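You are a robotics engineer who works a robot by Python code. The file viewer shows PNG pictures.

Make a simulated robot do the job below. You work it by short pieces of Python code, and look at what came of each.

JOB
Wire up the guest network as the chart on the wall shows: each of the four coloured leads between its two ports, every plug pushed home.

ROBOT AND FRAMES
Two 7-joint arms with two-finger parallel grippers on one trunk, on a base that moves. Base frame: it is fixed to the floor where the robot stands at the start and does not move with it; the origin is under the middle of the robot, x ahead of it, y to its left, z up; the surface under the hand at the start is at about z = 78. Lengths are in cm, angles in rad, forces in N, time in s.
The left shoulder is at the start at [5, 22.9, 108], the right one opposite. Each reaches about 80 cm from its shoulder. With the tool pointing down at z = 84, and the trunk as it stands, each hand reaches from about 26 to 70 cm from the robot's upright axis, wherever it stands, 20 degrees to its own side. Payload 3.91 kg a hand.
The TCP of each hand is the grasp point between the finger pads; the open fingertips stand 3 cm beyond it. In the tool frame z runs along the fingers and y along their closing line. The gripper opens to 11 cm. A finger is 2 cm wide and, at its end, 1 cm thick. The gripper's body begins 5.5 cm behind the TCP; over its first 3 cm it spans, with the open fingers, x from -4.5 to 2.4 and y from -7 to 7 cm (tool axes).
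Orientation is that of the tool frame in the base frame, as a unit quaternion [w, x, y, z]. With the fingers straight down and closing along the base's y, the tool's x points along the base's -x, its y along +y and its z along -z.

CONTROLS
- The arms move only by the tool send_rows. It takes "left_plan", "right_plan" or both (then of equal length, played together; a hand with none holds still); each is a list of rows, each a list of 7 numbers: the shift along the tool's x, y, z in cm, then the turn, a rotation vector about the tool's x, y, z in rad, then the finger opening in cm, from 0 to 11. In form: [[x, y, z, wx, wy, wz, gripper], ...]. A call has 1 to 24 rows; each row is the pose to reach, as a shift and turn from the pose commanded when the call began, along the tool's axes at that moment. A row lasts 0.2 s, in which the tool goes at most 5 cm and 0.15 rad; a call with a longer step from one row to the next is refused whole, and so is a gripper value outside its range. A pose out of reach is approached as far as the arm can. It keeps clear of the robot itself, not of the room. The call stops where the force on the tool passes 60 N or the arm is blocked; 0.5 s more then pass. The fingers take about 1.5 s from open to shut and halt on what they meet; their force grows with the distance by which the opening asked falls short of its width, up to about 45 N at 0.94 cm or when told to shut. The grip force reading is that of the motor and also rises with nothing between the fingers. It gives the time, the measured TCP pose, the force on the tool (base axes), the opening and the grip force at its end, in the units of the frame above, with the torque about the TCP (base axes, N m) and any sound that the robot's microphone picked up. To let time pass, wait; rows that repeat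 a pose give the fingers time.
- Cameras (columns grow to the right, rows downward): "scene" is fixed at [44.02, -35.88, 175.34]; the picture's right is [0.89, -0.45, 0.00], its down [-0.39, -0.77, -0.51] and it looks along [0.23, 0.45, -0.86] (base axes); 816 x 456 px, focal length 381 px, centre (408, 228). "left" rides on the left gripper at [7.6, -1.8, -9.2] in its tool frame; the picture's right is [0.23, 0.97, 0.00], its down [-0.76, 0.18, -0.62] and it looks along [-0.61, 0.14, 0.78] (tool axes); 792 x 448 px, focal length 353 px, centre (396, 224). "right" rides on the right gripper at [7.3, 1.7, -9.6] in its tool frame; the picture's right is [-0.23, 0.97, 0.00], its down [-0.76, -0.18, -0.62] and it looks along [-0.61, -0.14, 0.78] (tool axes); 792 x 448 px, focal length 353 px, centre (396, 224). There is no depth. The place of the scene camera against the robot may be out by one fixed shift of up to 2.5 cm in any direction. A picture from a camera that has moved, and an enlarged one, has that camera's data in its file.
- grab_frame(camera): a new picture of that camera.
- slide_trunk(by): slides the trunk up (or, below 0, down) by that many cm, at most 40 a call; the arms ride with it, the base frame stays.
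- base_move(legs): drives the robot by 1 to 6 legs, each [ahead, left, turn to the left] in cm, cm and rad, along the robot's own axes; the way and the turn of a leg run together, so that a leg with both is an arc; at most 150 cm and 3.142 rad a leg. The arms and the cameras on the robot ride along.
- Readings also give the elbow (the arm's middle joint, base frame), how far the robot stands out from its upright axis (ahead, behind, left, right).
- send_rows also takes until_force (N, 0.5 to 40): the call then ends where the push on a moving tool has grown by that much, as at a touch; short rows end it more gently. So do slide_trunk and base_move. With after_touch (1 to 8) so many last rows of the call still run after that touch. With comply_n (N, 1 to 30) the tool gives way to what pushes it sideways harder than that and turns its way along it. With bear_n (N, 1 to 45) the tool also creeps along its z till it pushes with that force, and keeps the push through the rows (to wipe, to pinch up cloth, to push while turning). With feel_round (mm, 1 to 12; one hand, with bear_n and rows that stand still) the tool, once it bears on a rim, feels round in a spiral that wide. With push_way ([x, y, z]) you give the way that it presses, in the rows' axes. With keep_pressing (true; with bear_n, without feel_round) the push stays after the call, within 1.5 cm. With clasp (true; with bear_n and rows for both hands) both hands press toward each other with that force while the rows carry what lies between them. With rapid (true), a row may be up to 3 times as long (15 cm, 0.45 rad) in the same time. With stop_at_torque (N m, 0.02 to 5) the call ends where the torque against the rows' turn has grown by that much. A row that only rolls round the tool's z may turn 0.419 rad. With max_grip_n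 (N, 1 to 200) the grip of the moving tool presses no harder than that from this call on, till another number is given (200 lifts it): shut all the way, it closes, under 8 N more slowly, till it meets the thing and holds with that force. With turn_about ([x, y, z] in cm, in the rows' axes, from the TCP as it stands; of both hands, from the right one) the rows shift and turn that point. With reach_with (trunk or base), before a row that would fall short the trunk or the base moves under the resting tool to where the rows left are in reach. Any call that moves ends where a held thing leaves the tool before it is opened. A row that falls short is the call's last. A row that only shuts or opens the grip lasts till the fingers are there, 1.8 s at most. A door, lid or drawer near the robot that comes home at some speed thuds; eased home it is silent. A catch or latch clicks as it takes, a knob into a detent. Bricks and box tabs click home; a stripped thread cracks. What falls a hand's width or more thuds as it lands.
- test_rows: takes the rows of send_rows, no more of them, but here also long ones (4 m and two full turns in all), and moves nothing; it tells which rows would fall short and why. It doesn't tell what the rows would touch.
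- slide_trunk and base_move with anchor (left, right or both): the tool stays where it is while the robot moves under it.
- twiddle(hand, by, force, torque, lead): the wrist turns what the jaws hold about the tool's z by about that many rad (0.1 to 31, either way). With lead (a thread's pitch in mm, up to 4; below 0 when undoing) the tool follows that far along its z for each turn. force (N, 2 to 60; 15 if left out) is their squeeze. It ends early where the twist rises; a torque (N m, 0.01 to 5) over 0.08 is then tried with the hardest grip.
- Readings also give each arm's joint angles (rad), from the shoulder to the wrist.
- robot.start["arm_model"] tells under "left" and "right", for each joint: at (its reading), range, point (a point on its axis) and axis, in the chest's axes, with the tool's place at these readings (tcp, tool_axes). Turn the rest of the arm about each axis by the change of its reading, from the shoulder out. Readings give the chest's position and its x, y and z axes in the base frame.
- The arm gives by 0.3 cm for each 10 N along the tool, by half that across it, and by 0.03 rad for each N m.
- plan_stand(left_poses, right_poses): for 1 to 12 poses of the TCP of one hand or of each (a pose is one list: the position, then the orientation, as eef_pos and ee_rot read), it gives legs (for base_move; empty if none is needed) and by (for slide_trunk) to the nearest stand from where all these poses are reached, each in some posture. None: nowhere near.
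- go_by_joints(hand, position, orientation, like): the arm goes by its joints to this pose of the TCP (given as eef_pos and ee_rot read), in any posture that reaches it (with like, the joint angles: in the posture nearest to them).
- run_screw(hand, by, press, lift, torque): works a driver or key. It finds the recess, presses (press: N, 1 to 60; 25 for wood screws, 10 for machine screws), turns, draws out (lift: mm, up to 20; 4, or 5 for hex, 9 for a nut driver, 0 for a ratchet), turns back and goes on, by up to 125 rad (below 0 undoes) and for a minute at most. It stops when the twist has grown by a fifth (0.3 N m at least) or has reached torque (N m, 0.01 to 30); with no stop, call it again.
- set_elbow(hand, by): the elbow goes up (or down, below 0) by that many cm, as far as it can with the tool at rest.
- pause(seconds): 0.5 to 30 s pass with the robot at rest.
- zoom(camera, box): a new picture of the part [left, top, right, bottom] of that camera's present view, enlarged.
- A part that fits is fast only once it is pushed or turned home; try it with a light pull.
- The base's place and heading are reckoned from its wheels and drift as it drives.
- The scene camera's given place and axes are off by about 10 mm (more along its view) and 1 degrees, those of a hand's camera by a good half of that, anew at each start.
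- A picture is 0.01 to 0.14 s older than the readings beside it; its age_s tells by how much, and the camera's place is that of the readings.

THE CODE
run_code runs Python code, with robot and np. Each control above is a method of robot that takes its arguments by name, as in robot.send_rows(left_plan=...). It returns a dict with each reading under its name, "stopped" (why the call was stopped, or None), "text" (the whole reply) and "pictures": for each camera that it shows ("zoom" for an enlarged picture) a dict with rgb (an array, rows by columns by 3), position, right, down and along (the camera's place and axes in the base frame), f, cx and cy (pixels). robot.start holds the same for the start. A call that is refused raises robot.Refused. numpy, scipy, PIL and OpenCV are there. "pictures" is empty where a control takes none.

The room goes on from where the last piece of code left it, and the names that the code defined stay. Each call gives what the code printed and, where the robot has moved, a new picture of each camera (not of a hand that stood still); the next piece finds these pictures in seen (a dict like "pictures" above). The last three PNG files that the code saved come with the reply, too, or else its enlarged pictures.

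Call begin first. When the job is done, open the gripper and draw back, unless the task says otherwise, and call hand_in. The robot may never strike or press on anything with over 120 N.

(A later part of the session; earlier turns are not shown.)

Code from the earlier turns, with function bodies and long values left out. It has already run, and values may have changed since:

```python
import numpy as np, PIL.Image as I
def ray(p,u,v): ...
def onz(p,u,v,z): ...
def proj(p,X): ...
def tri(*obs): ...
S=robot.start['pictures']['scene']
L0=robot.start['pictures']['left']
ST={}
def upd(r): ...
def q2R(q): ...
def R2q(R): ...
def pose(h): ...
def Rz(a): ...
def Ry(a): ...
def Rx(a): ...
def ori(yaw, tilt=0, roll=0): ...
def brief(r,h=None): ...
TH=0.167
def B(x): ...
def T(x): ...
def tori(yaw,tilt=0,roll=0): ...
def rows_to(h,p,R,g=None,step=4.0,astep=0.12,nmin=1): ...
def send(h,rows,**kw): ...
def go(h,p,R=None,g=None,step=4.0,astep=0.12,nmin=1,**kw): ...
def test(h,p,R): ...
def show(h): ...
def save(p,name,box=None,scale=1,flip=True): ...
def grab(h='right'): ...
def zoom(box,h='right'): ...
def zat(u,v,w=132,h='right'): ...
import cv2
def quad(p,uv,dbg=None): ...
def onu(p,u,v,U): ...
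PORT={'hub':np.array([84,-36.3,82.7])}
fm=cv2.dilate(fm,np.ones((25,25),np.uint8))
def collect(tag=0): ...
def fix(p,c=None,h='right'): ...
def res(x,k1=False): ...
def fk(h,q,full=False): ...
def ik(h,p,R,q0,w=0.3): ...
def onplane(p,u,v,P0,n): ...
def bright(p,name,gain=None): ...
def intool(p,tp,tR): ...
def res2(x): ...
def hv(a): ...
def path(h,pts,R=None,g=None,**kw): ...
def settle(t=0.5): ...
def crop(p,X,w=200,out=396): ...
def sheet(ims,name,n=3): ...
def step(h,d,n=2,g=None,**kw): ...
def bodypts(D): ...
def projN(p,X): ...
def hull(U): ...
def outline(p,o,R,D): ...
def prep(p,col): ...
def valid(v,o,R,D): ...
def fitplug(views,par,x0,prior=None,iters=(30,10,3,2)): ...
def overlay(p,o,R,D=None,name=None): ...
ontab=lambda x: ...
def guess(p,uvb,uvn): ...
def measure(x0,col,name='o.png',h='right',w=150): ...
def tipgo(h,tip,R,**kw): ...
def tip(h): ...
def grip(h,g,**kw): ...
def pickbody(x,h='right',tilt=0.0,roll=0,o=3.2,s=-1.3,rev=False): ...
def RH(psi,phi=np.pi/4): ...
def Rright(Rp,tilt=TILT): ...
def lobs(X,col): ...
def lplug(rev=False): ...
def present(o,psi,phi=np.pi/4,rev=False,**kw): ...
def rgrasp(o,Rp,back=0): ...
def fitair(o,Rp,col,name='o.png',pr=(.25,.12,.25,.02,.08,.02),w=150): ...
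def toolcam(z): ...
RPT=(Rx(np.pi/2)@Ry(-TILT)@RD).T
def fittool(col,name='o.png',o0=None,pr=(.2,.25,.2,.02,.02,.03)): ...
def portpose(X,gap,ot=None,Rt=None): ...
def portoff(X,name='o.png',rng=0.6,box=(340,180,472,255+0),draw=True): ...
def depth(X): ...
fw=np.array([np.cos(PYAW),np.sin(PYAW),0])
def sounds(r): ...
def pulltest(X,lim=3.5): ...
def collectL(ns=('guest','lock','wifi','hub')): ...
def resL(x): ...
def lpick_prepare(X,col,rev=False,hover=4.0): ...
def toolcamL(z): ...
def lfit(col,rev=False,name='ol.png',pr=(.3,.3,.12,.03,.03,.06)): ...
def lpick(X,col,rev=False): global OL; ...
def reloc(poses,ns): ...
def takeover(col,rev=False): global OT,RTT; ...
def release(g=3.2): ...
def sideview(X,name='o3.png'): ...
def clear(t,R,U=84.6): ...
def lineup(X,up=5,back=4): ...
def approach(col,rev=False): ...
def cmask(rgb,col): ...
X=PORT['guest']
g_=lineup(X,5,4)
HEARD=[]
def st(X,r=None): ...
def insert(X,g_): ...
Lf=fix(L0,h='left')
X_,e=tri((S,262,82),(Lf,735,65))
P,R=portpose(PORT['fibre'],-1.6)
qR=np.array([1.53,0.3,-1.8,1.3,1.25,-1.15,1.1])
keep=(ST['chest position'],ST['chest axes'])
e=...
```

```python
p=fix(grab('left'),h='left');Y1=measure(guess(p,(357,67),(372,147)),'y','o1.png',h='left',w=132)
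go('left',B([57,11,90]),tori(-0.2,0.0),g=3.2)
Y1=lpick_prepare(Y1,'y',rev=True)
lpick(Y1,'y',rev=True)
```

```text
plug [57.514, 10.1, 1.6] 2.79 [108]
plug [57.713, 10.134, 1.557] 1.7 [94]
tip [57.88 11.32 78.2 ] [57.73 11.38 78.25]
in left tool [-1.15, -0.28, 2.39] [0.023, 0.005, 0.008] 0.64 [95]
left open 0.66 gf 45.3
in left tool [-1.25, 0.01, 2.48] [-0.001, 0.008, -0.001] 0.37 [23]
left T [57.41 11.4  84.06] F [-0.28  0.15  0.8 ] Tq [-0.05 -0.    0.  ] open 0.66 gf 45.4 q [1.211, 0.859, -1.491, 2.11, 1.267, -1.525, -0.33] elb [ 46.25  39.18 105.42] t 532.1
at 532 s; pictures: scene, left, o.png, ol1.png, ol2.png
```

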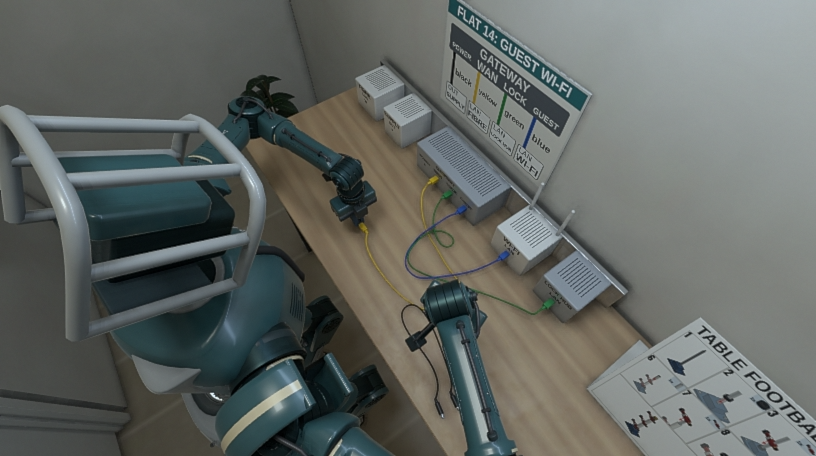

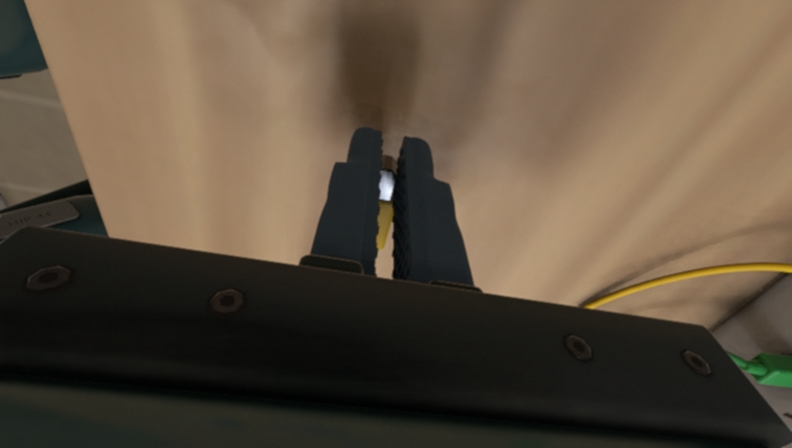

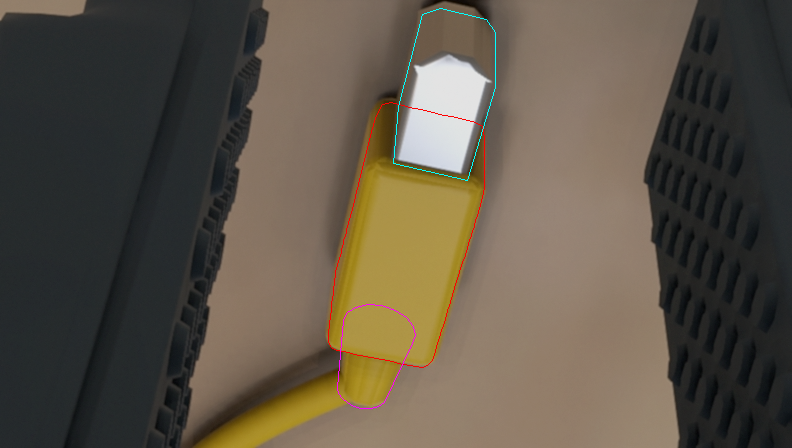

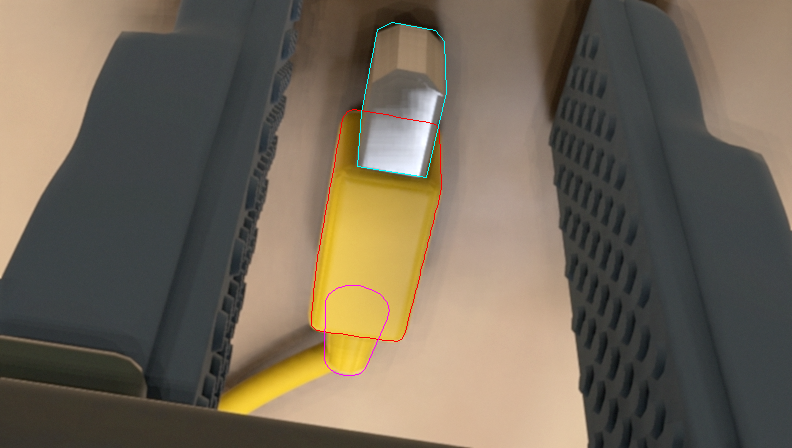

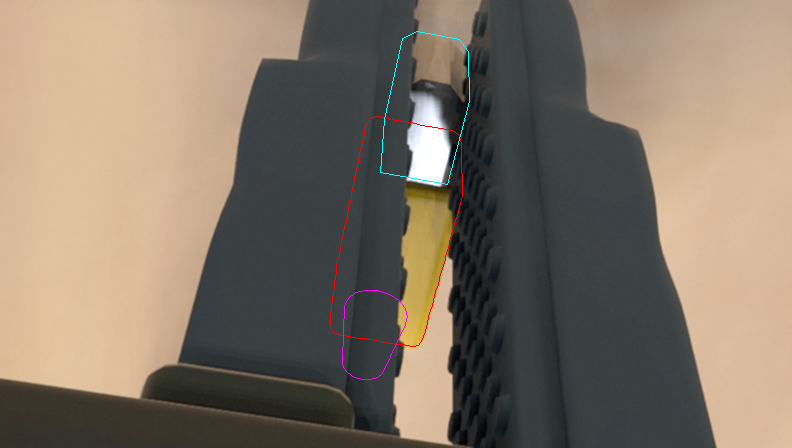

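```python
tipgo('left',[52,14,82],tori(-1.55,0),step=2)
r=upd(robot.base_move(legs=[[0,22,0]],until_force=5));print(r['stopped'],sounds(r),T([*ST['robot x, y, heading'][:2],0]),ST['robot x, y, heading'][2]);show('left')
go('right',B([58,-8,102]),tori(0.3,-0.1),g=11)
```

```text
None [] [20.76 15.8   0.  ] 0.167
left T [52.12 35.42 85.21] F [0.51 0.02 1.  ] Tq [ 0.01 -0.02  0.01] open 0.66 gf 44.7 q [1.183, 1.011, -1.484, 2.32, 1.264, -1.538, -0.244] elb [ 42.58  63.6  106.11] t 538.2
at 540 s; pictures: scene, right, left
```

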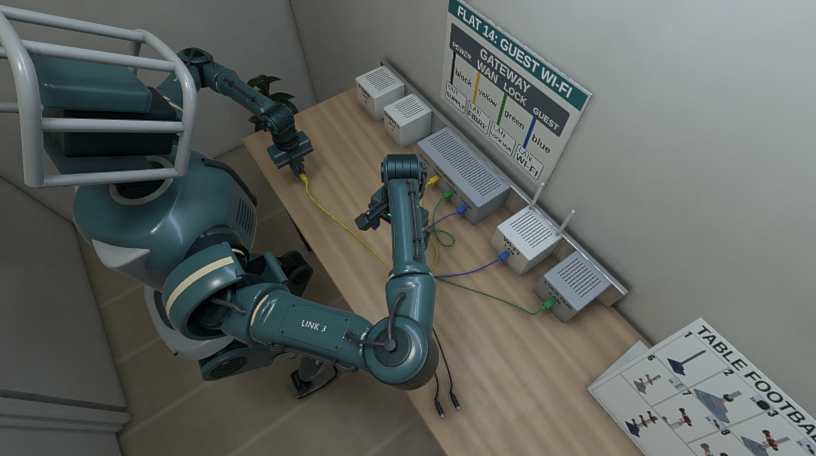

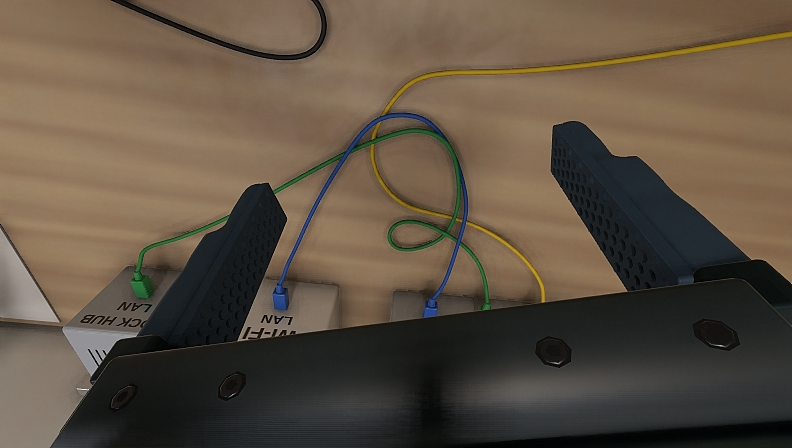

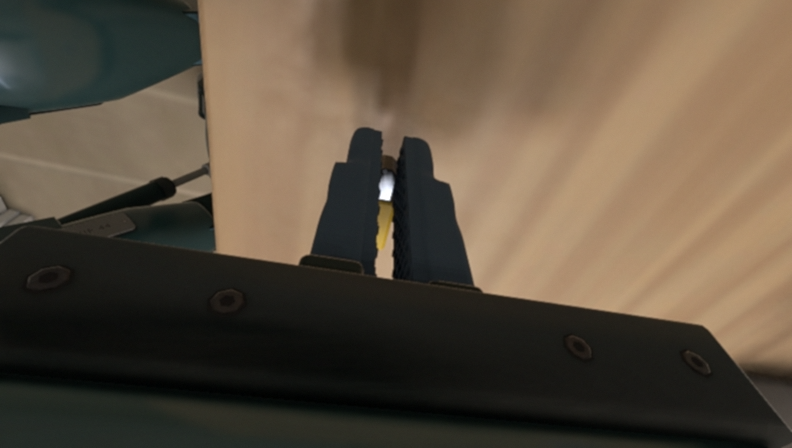

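```python
r=upd(robot.base_move(legs=[[0,19,0]],until_force=5));print(r['stopped'],sounds(r),T([*ST['robot x, y, heading'][:2],0]),ST['robot x, y, heading'][2]);show('left')
if not r['stopped']:
    tipgo('left',[52,59,82],tori(-1.55,0),step=2,until_force=4)
    tipgo('left',[62,40,86],tori(-2.0,0),step=2.5)
    r=upd(robot.base_move(legs=[[0,0,0.24]]));print(r['stopped'],sounds(r),T([*ST['robot x, y, heading'][:2],0]),ST['robot x, y, heading'][2]);show('left');show('right')
```

```text
None [] [20.94 34.77  0.  ] 0.166
left T [52.07 54.54 85.11] F [ 0.25 -0.35  0.4 ] Tq [0.03 0.02 0.01] open 0.66 gf 44.8 q [1.183, 1.011, -1.484, 2.32, 1.264, -1.538, -0.244] elb [ 42.38  82.95 105.98] t 544.3
None [] [20.67 34.53  0.  ] 0.411
left T [59.71 49.69 89.24] F [-0.07  0.21 -0.8 ] Tq [0. 0. 0.] open 0.66 gf 45.3 q [1.351, 0.433, -1.449, 1.81, 1.386, -1.648, -0.639] elb [ 45.03  75.62 106.42] t 550.3
right T [ 62.62  20.63 102.01] F [-0.56  0.91 -1.  ] Tq [ 0.01  0.06 -0.03] open 10.97 gf 0.0 q [2.044, 0.99, -1.845, 2.046, 1.922, -1.644, 0.721] elb [ 52.87  -6.41 120.52] t 550.3
at 550 s; pictures: scene, right, left
```

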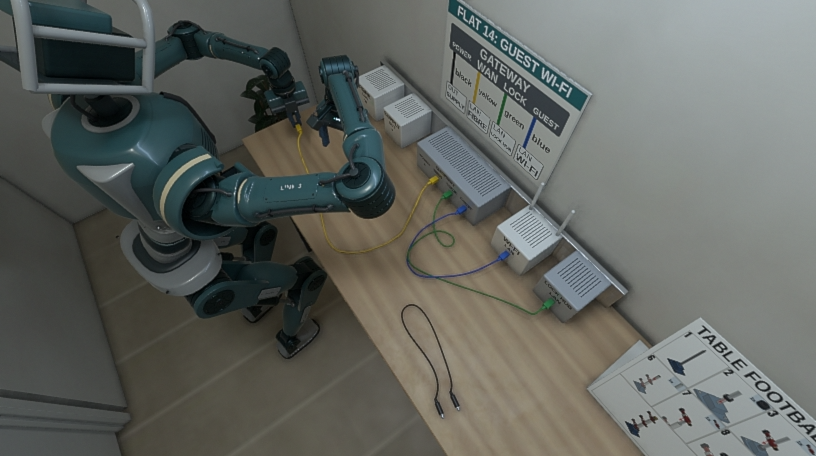

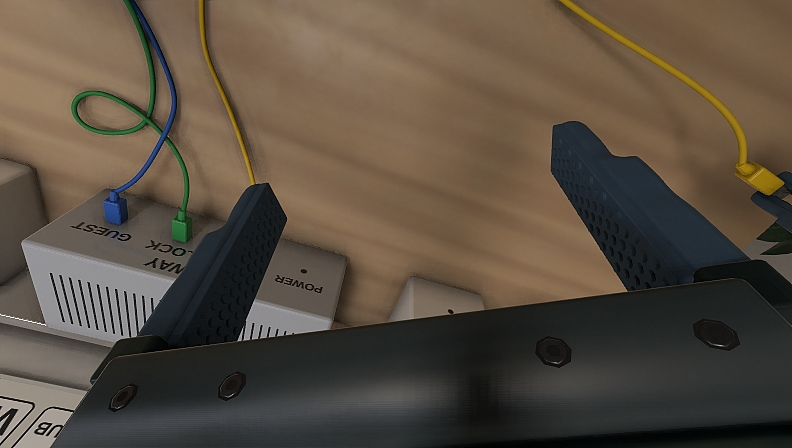

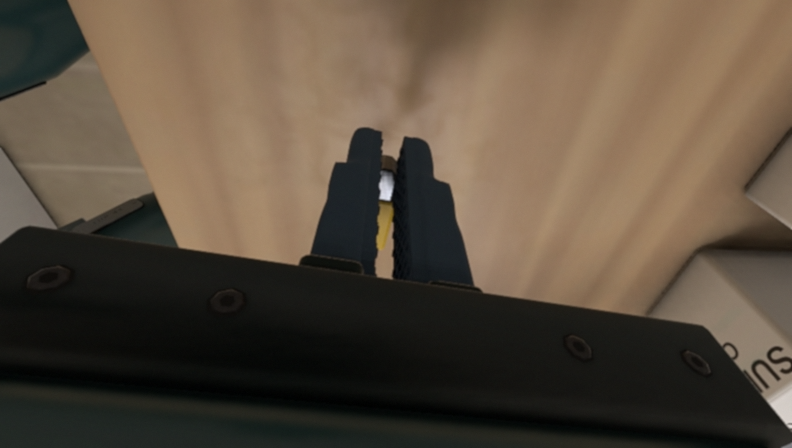

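```python
tipgo('left',[52,62,90],tori(-2.0,0),step=2.5)
def blob(z,uv):
    g=cv2.GaussianBlur(cv2.cvtColor(z['rgb'],cv2.COLOR_RGB2GRAY).astype(np.float32),(0,0),1.2)
    lo=np.percentile(g,0.2);bg=np.median(g);m=(g<lo+0.45*(bg-lo)).astype(np.uint8)
    n,lab,st_,cen=cv2.connectedComponentsWithStats(m);best=None
    for i in range(1,n):
        x,y,w,h,a=st_[i]
        if a<400 or x==0 or y==0 or x+w>=792 or y+h>=448: continue
        c=max(cv2.findContours((lab==i).astype(np.uint8),cv2.RETR_EXTERNAL,cv2.CHAIN_APPROX_NONE)[0],key=len);e=cv2.fitEllipse(c)
        if abs(a/(np.pi*e[1][0]*e[1][1]/4)-1)>0.1: continue
        d=np.linalg.norm(cen[i]-uv)
        if best is None or d<best[0]: best=(d,np.array(e[0])+.5,e)
    return None if best is None else best[1:]
PORT['supply']=np.array([84.5,33.2,82.8]);PORT['power']=np.array([84.2,16.1,82.8])
def survey(poses,ns):
    ob={n:[] for n in ns}
    for u,v,z,yaw,tilt in poses:
        go('right',B([u,v,z]),tori(yaw,tilt),g=11);settle();p=fix(grab())
        for n in ns:
            X=B(PORT[n])
            if (X-p['position'])@p['along']<5: continue
            uu,vv=proj(p,X)
            if not(20<uu<772 and 20<vv<428) or fm[int(vv),int(uu)]: continue
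            zz=fix(zat(uu,vv));q=(blob if n in('supply','power') else quad)(zz,proj(zz,X))
            if q is not None and np.linalg.norm(q[0]-proj(zz,X))<170: ob[n].append((zz,*q[0],q[1]))
    for n in ns:
        if len(ob[n])>=2:
            X,e=tri(*[o[:3] for o in ob[n]]);print(n,len(ob[n]),T(X),'was',PORT[n],(np.array(e)/6).round(1).tolist())
        else: print(n,len(ob[n]))
    return ob
ob=survey([(72,24,88,0.2,0.5),(73,33,88,0.0,0.5),(72,36,88,0.7,0.5),(73,44,88,0.3,0.5),(75,48,89,0.0,0.4),(72,40,93,0.5,0.3)],('fibre','supply','power'))
```

```text
fibre 6 [84.31 49.18 82.93] was [84.7 49.3 82.8] [[-1.4, -1.0], [-0.2, -1.3], [-0.0, 1.7], [0.0, 0.5], [-1.1, -0.6], [1.3, 0.5]]
supply 2 [84.13 33.3  82.97] was [84.5 33.2 82.8] [[-0.0, 0.3], [-0.0, -0.3]]
power 1
at 563 s; pictures: scene, right, left, 888_zoom.png, 889_zoom.png, 893_zoom.png
```

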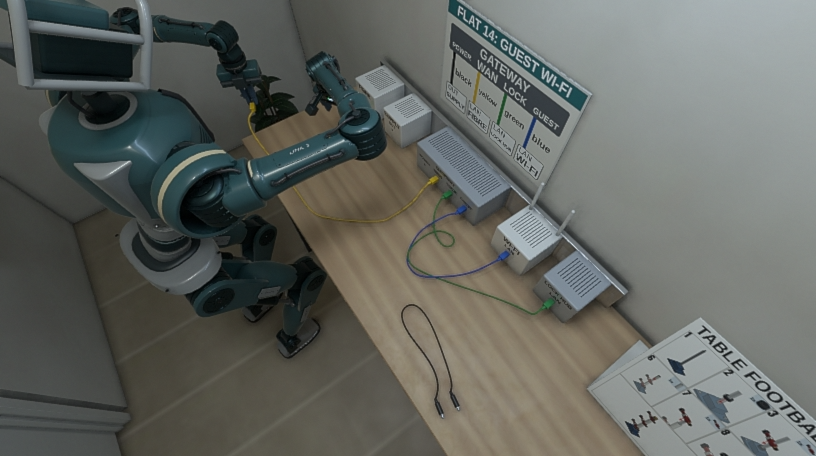

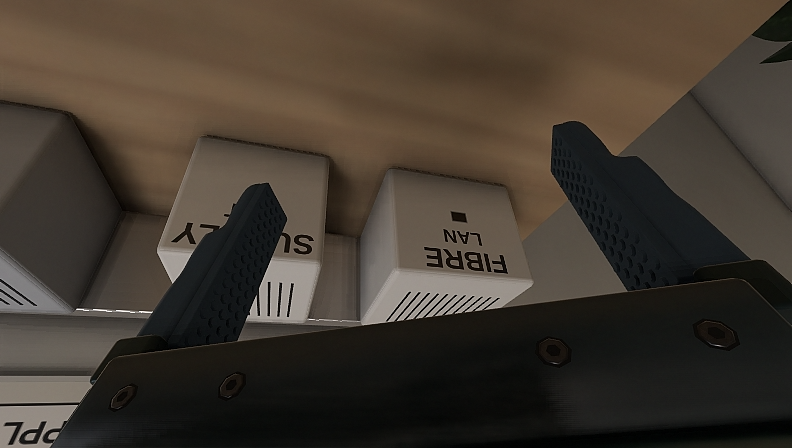

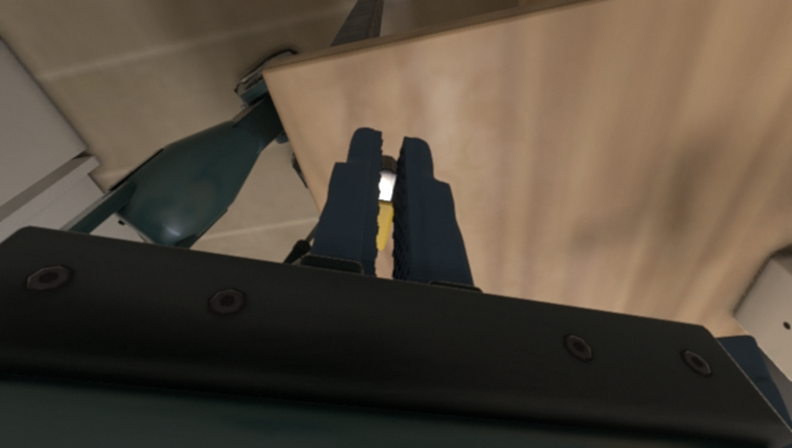

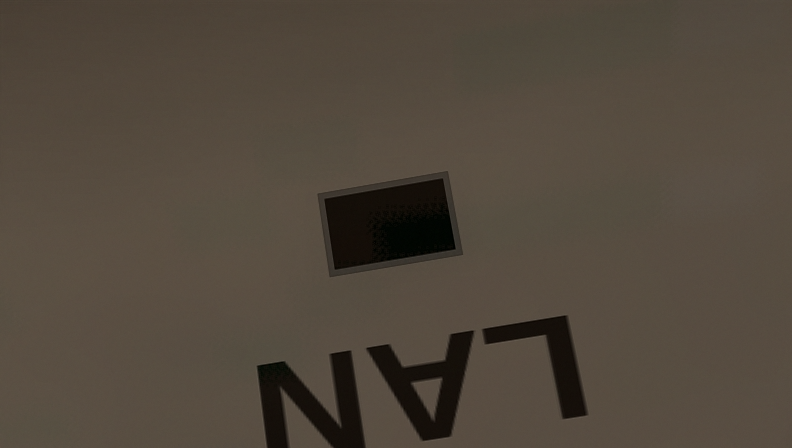

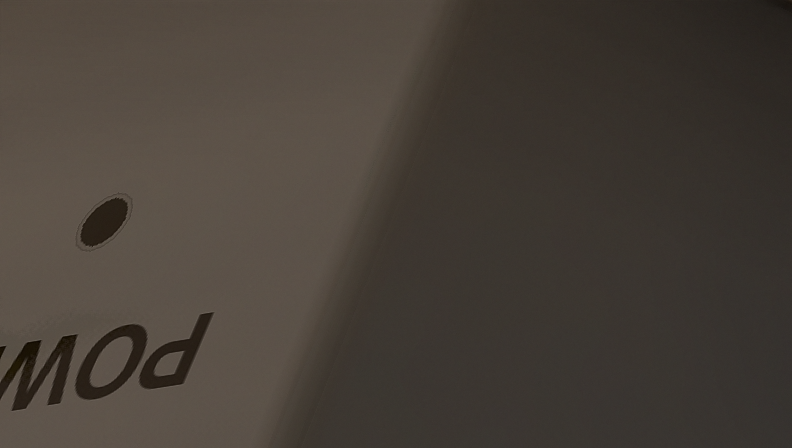

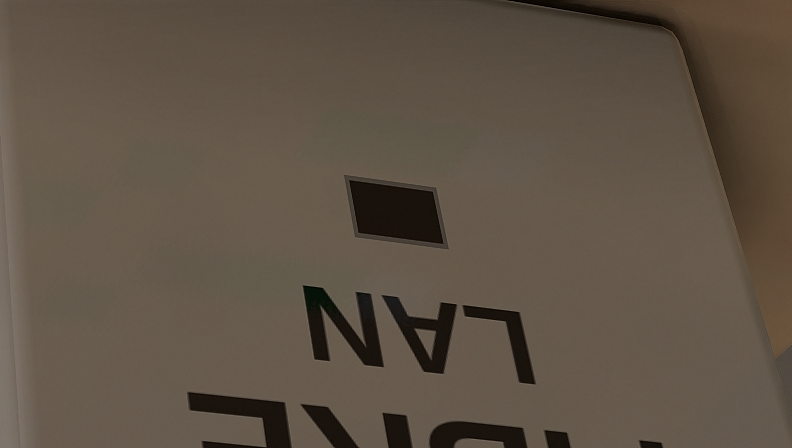

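```python
PORT['fibre']=np.array([84.31,49.18,82.9]);PORT['supply']=np.array([84.13,33.3,82.9])
go('right',B([62,24,98]),tori(0.6,0.4,0.4),g=3.6)
tipgo('left',[60,54,88],tori(-2.2,0,0.3),step=2.5)
present([65,47,88],0.6,rev=True,step=2.5,astep=.1);settle();show('left')
o,Rp=lplug(True);print(T(o),test('right',*rgrasp(o,Rp,0)))
ot=approach('y',rev=True);show('right')
```

```text
left T [64.91 49.23 89.83] F [ 0.35  0.25 -0.1 ] Tq [ 0.02 -0.01  0.03] open 0.66 gf 45.2 q [1.093, 0.728, -1.309, 1.906, 1.295, -0.845, -1.684] elb [ 36.89  81.85 102.4 ] t 568.7
[64.87 47.08 88.06] every row is in reach
air [0.044, 0.035, -0.065, -0.007, 0.008, -0.002] 1.42 [89]
in tool [-1.647, -0.063, 2.744] [-0.024, 0.007, -0.0] 1.77 [88]
right T [63.64 44.63 89.39] F [ 0.48 -0.79  0.5 ] Tq [0.   0.01 0.02] open 3.6 gf 0.1 q [1.41, 0.695, -1.716, 1.85, 1.763, -0.579, 0.733] elb [ 59.58   1.61 108.43] t 574.0
at 574 s; pictures: scene, right, left, o1.png, o2.png
```

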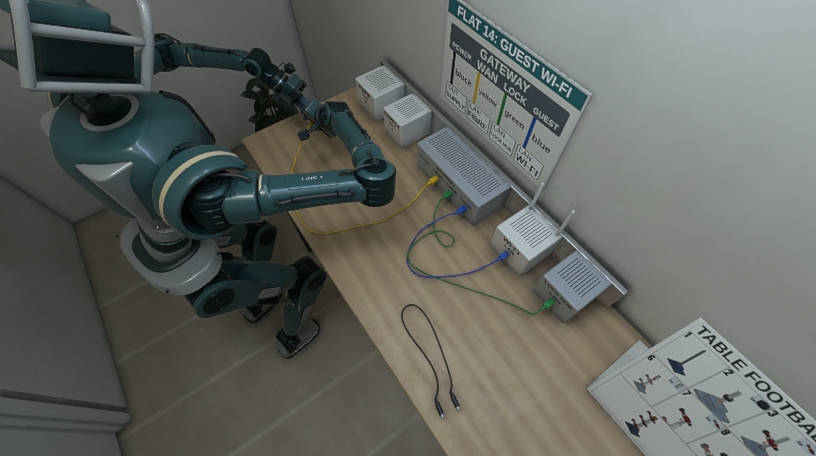

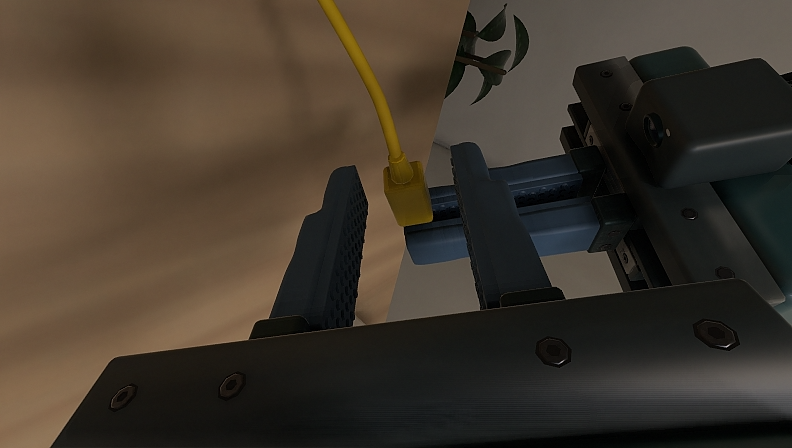

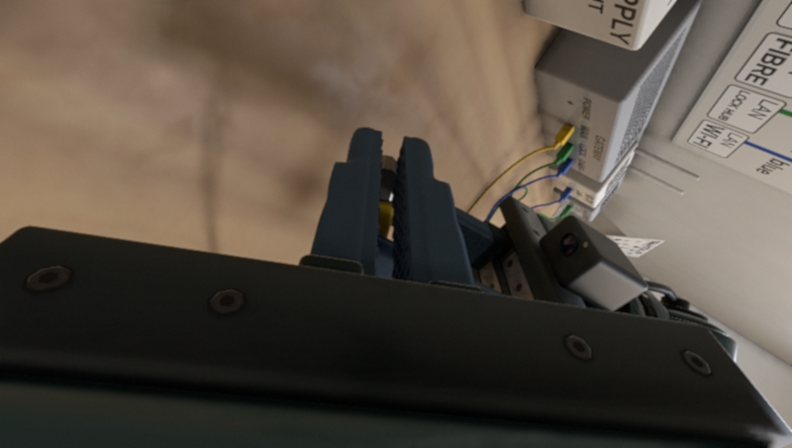

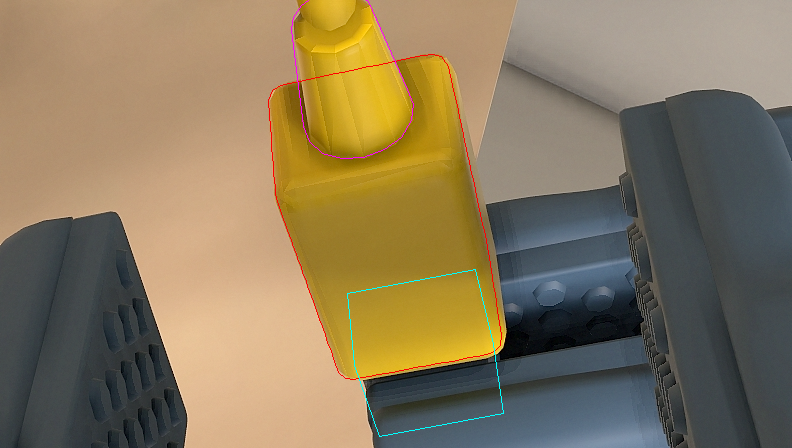

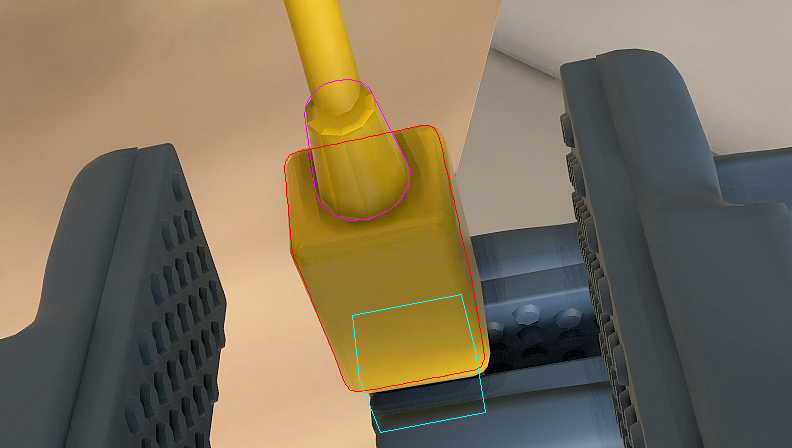

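```python
grip('right',0);settle();show('right')
if 1.25<ST['right_opening']<1.5:
    grip('left',3.0);send('left',[[.3,0,-1.5,0,0,0,3],[.6,0,-3,0,0,0,3],[1,0,-6,0,0,0,3],[1,0,-9,0,0,0,3]])
    ot,Rt=fittool('y','o3.png',o0=np.array([-1.56,0,2.6]),pr=(.1,.1,.1,.02,.02,.02));OT=np.array([ot[0],0,ot[2]]);RTT=RPT
    go('left',B([58,64,100]),tori(-1.9,0.0,0.2),g=8);go('left',B([60,68,100]),tori(-0.6,0.3),g=8)
    X=PORT['fibre'];print(test('right',*portpose(X,-1.8)));g_=lineup(X,4,4)
```

```text
right open 1.36 gf 45.1
right T [63.65 44.63 89.4 ] F [0.05 0.3  0.8 ] Tq [-0.04  0.01 -0.01] open 1.36 gf 44.9 q [1.41, 0.695, -1.716, 1.85, 1.763, -0.579, 0.733] elb [ 59.58   1.61 108.43] t 575.7
left open 2.99 gf 0.1
in tool [-1.561, 0.002, 2.61] [-0.012, 0.023, -0.01] 1.83 [61]
every row is in reach
gap 2.55 port left 0.04 up 0.17 score 120 | by pose: left 0.01 up 0.19 | ang [0.004, -0.002, 0.005]
gap 1.35 port left 0.01 up 0.03 score 120 | by pose: left -0.04 up -0.05 | ang [0.004, -0.002, 0.005]
right T [79.25 49.31 84.87] F [-0.2   0.03 -0.6 ] Tq [-0.02  0.02  0.02] open 1.36 gf 45.2 q [1.571, -0.028, -1.983, 0.965, 1.452, -1.136, 1.346] elb [ 60.34  23.66 111.83] t 588.1
at 588 s; pictures: scene, right, left, o3.png, o1.png, o2.png
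```

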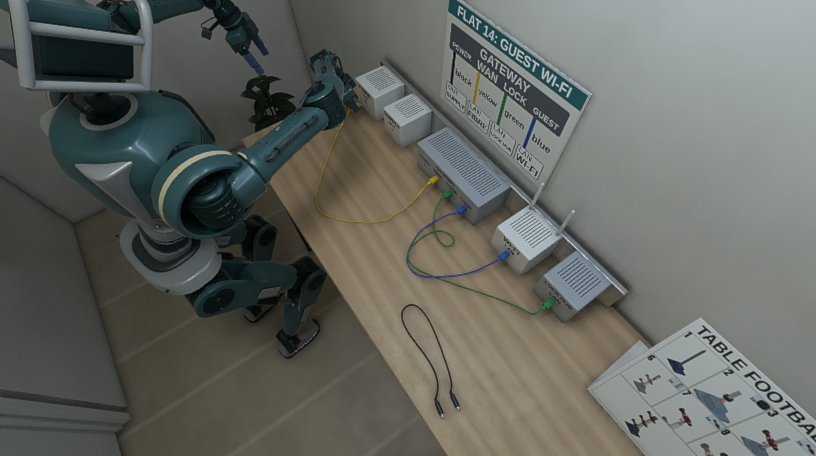

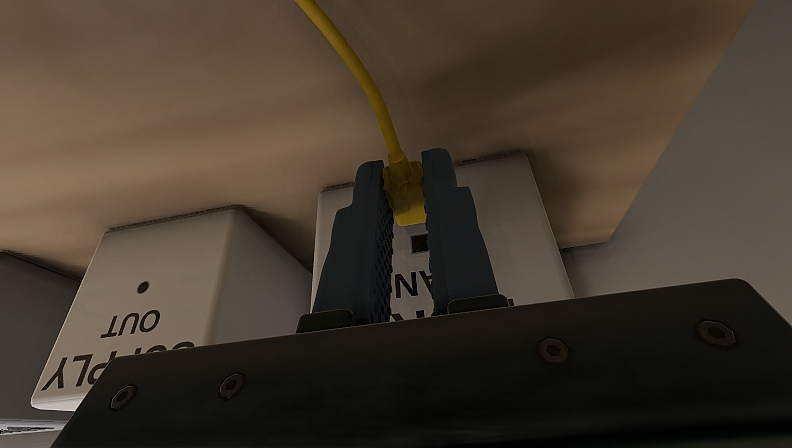

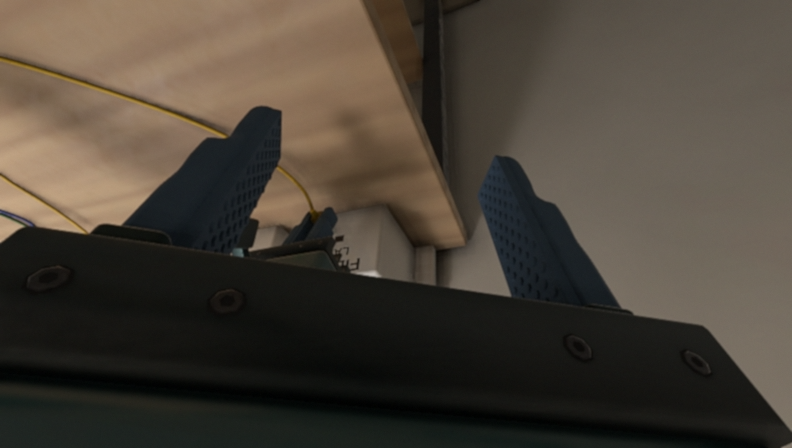

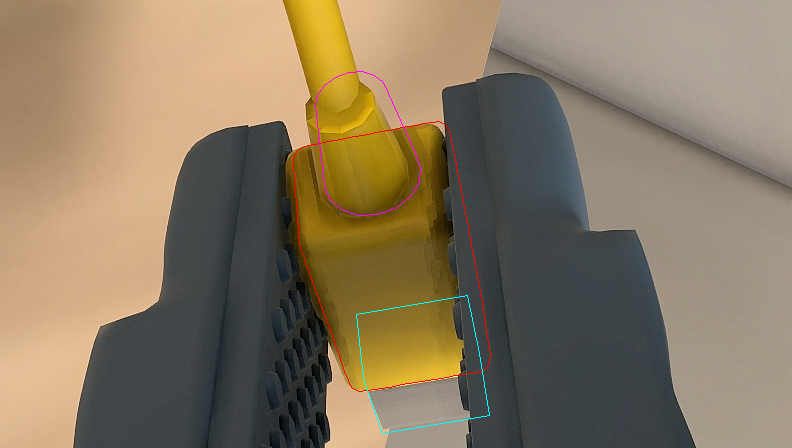

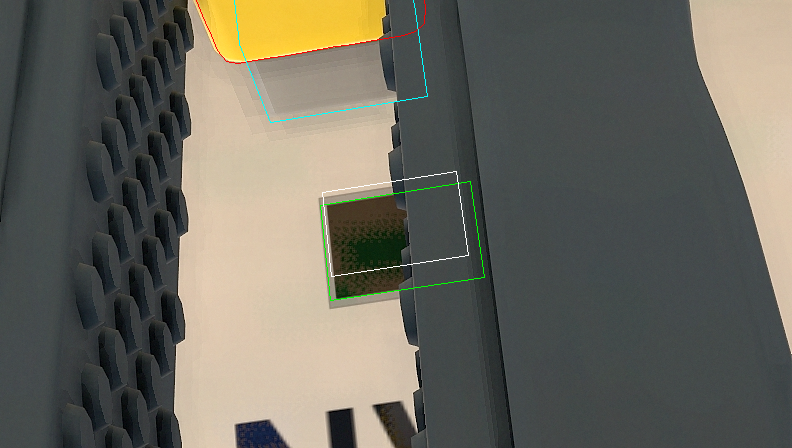

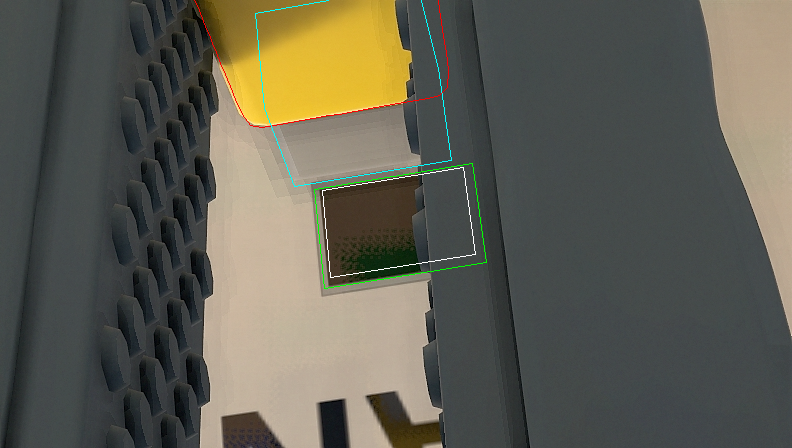

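```python
go('left',B([71,67,90]),tori(-0.95,0.6),g=8)
if insert(X,(g_[0],g_[1]+.02,g_[2]*.5)):
    pulltest(X);release()
sideview(X)
```

```text
depth [-0.27  0.14  0.05] F [-0.02 -0.1   0.  ] []
depth [ 0.64 -0.01 -0.18] F [-2.12 -1.16  0.3 ] []
depth [ 1.44  0.17 -0.08] F [-9.03 -0.61  0.7 ] ['heard: snap']
depth [ 1.47  0.18 -0.08] F [-13.24  -3.35   0.2 ] []
heard ['heard: snap']
depth [ 1.48  0.18 -0.08] F [-9.32 -1.17 -0.2 ] []
depth [ 1.47  0.17 -0.08] F [-4.59 -1.36 -0.5 ] []
depth [ 1.47  0.17 -0.07] F [-1.71  1.3   0.  ] []
depth [ 1.46  0.17 -0.07] F [ 0.68  2.83 -0.5 ] []
depth [ 1.46  0.17 -0.07] F [ 1.12  2.45 -0.3 ] []
depth [ 1.47  0.17 -0.07] F [ 3.53  4.07 -1.1 ] []
depth [ 1.47  0.17 -0.08] F [-0.18  2.56  0.1 ] []
right open 3.18 gf 0.1
[]
[]
at 609 s; pictures: scene, right, left, o3.png
```

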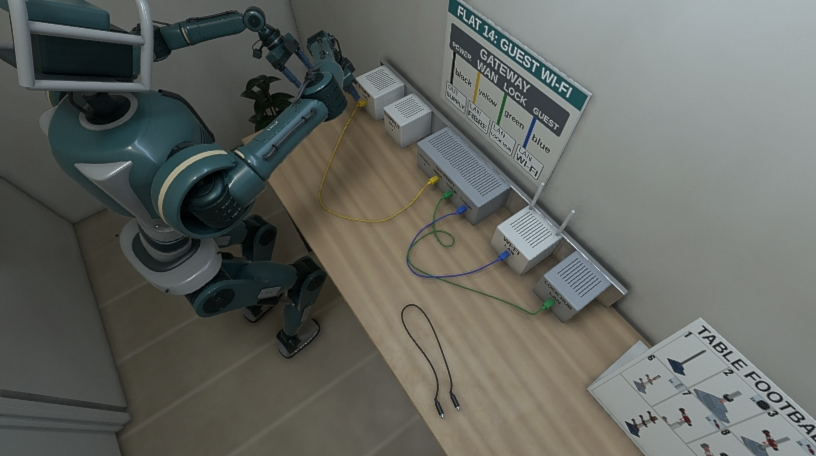

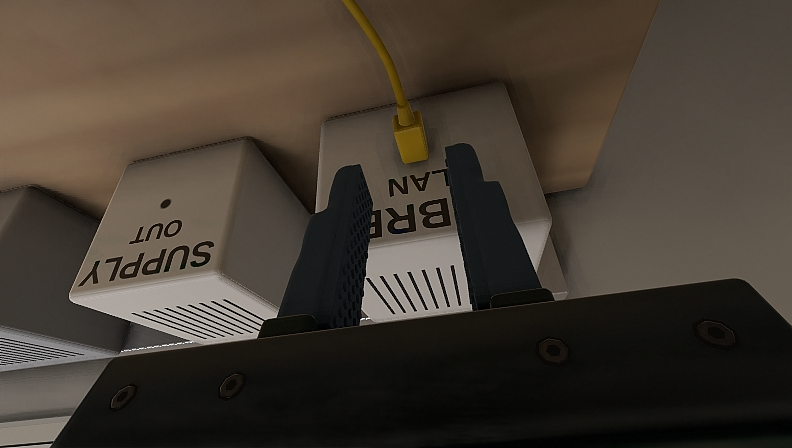

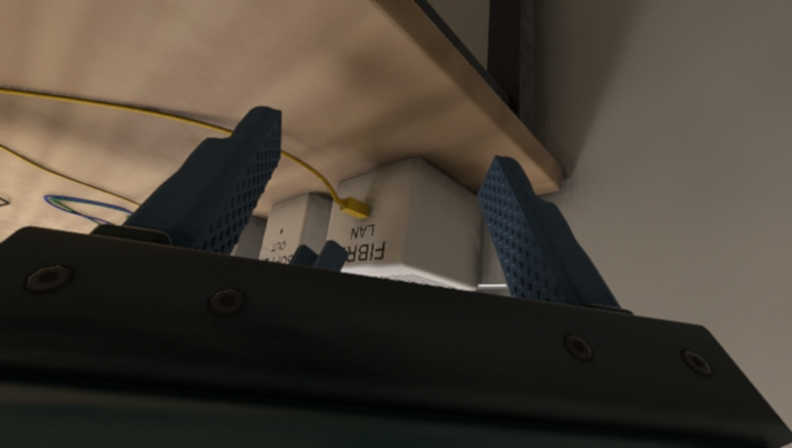

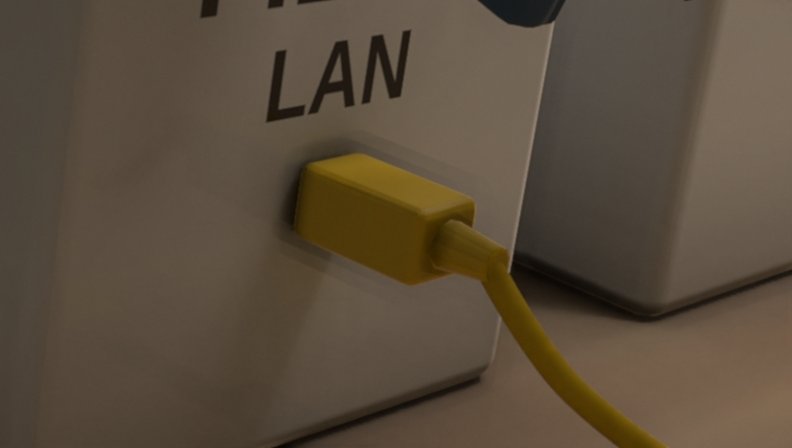

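```python
go('right',B([68,42,97]),tori(0.1,0.35));go('left',B([56,68,102]),tori(-0.2,0.2),g=8);go('right',B([62,14,102]),tori(0.0,0.3),g=8)
r=upd(robot.base_move(legs=[[0,0,-0.245],[0,-42,0]]));print(r['stopped'],sounds(r),T([*ST['robot x, y, heading'][:2],0]),ST['robot x, y, heading'][2])
go('right',B([54,-38,94]),tori(-1.0,0.1),g=8);settle();show('right');show('left')
```

```text
None [] [20.4  -7.92  0.  ] 0.172
right T [ 54.   -37.96  93.88] F [ 0.25 -0.35 -0.6 ] Tq [ 0.02 -0.02  0.  ] open 7.99 gf 0.0 q [1.976, 1.314, -2.019, 2.316, 1.517, -1.501, 1.988] elb [ 34.91 -59.97 115.92] t 622.4
left T [ 62.4   16.62 101.89] F [-0.35 -0.25  0.1 ] Tq [ 0.01  0.01 -0.01] open 7.94 gf 0.1 q [1.494, 1.07, -1.222, 2.07, 1.567, -1.66, 0.545] elb [ 41.73  41.67 112.36] t 622.4
at 622 s; pictures: scene, right, left
```

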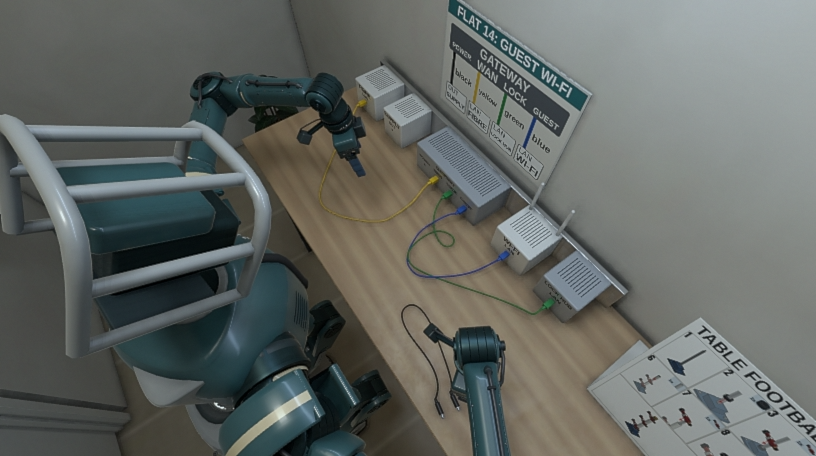

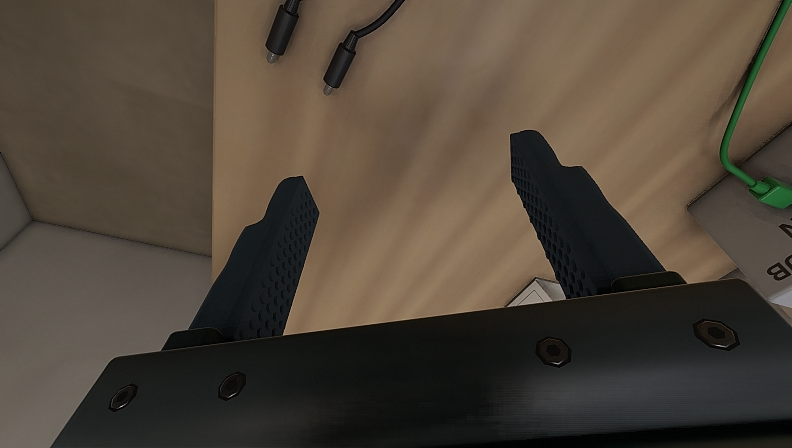

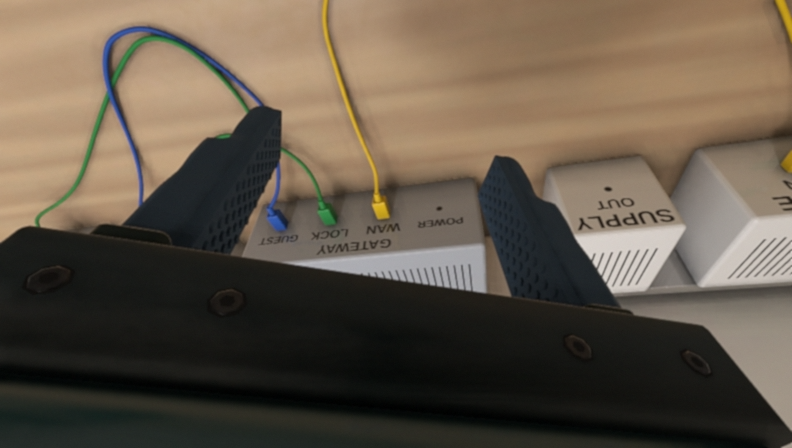

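```python
p=fix(grab());K1g=[T(onz(p,*uv,78.55)) for uv in [(294,0),(271,62)]];K2g=[T(onz(p,*uv,78.55)) for uv in [(354,34),(327,94)]];print(K1g,K2g)
c2=(K2g[0]+K2g[1])/2
go('right',B(c2+[0,2,9]),tori(-1.45,0.2),g=8);settle();show('right')
p=fix(grab());Ka=fix(zat(*proj(p,B(c2)),w=150));bright(Ka,'o1.png')
go('right',B(c2+[3,0,10]),tori(-0.3,0.2),g=11);settle();show('right')
p=fix(grab());print(proj(p,B(c2)));Kb=fix(zat(*proj(p,B(c2)),w=150));bright(Kb,'o2.png')
```

```text
[array([ 47.17, -37.19,  78.55]), array([ 46.29, -41.21,  78.55])] [array([ 50.94, -37.78,  78.55]), array([ 50.18, -42.11,  78.55])]
right T [ 50.53 -38.03  87.58] F [ 0.87 -0.25  0.5 ] Tq [-0.01 -0.03 -0.03] open 7.99 gf 0.0 q [1.812, 1.267, -2.136, 2.398, 1.267, -1.466, 2.613] elb [ 36.55 -59.42 115.04] t 624.1
right T [ 53.68 -39.98  88.62] F [-0.16  0.23 -0.2 ] Tq [0.02 0.02 0.01] open 10.99 gf 0.0 q [1.824, 1.454, -2.089, 2.377, 1.197, -1.304, 1.286] elb [ 31.01 -61.3  113.78] t 627.0
[362.24  20.47]
at 627 s; pictures: scene, right, o1.png, o2.png
```

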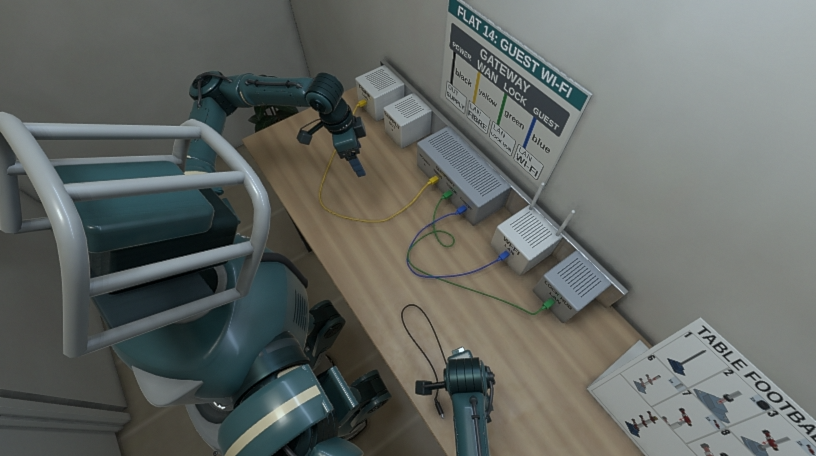

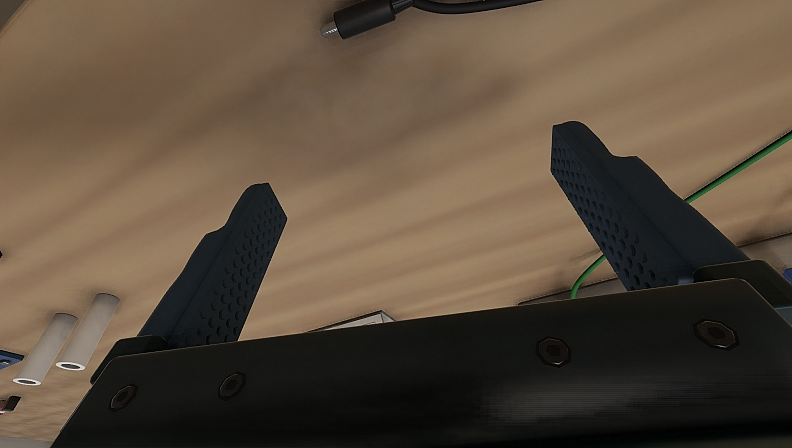

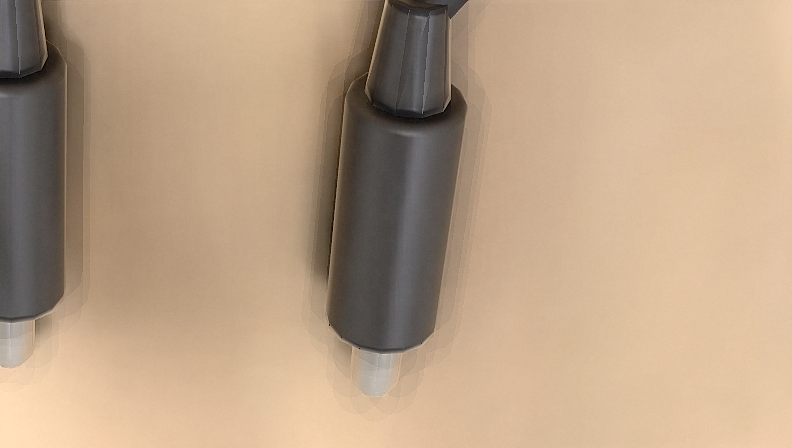

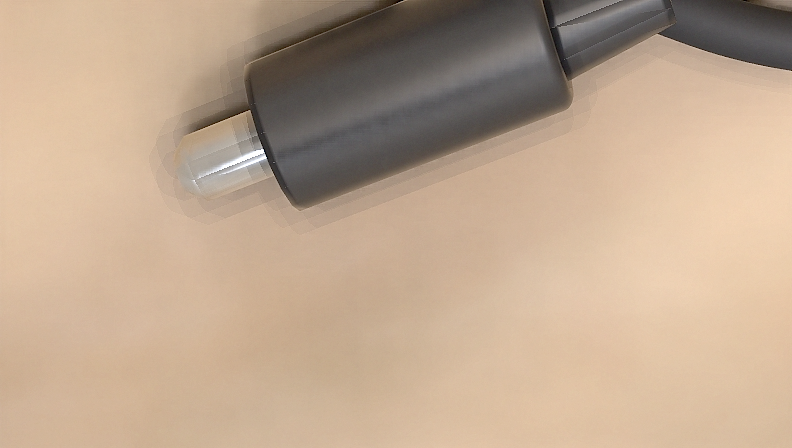

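```python
f_=lambda p,u,v:T(onz(p,u,v,78.6))
a,b,c,d=[f_(Ka,*uv) for uv in [(345,105),(466,112),(328,318),(435,332)]];print('dia',np.linalg.norm(a-b),np.linalg.norm(c-d),'axis',(a+b)/2,(c+d)/2,np.arctan2(*((c+d-a-b)[[1,0]])))
t_,fr,re=[f_(Kb,*uv) for uv in [(178,172),(268,138),(556,35)]];print(t_,fr,re,np.linalg.norm(t_-fr),np.linalg.norm(fr-re),np.arctan2(*((fr-re)[[1,0]])),'pin dia',np.linalg.norm(f_(Kb,247,110)-f_(Kb,272,178)))
print('tip tri',T(tri((Ka,374,392),(Kb,178,172))[0]))
for z_,u_,v_,e_ in ob['supply']:
    print('port dia',np.array(e_[1])*((B(PORT['supply'])-z_['position'])@z_['along'])/z_['f'])
```

```text
dia 1.1792634835961433 1.1675937012955135 axis [ 50.77 -38.64  78.6 ] [ 50.29 -41.11  78.6 ] -1.7605075770483882
[ 49.99 -41.88  78.6 ] [ 50.17 -41.03  78.6 ] [ 50.76 -38.46  78.6 ] 0.8690505810375113 2.6388503224371527 -1.7953069194655682 pin dia 0.5771143604045779
tip tri [ 50.06 -41.94  78.58]
port dia [0.57 0.68]
port dia [0.59 0.66]
at 627 s; pictures: none, as the robot has not moved
```

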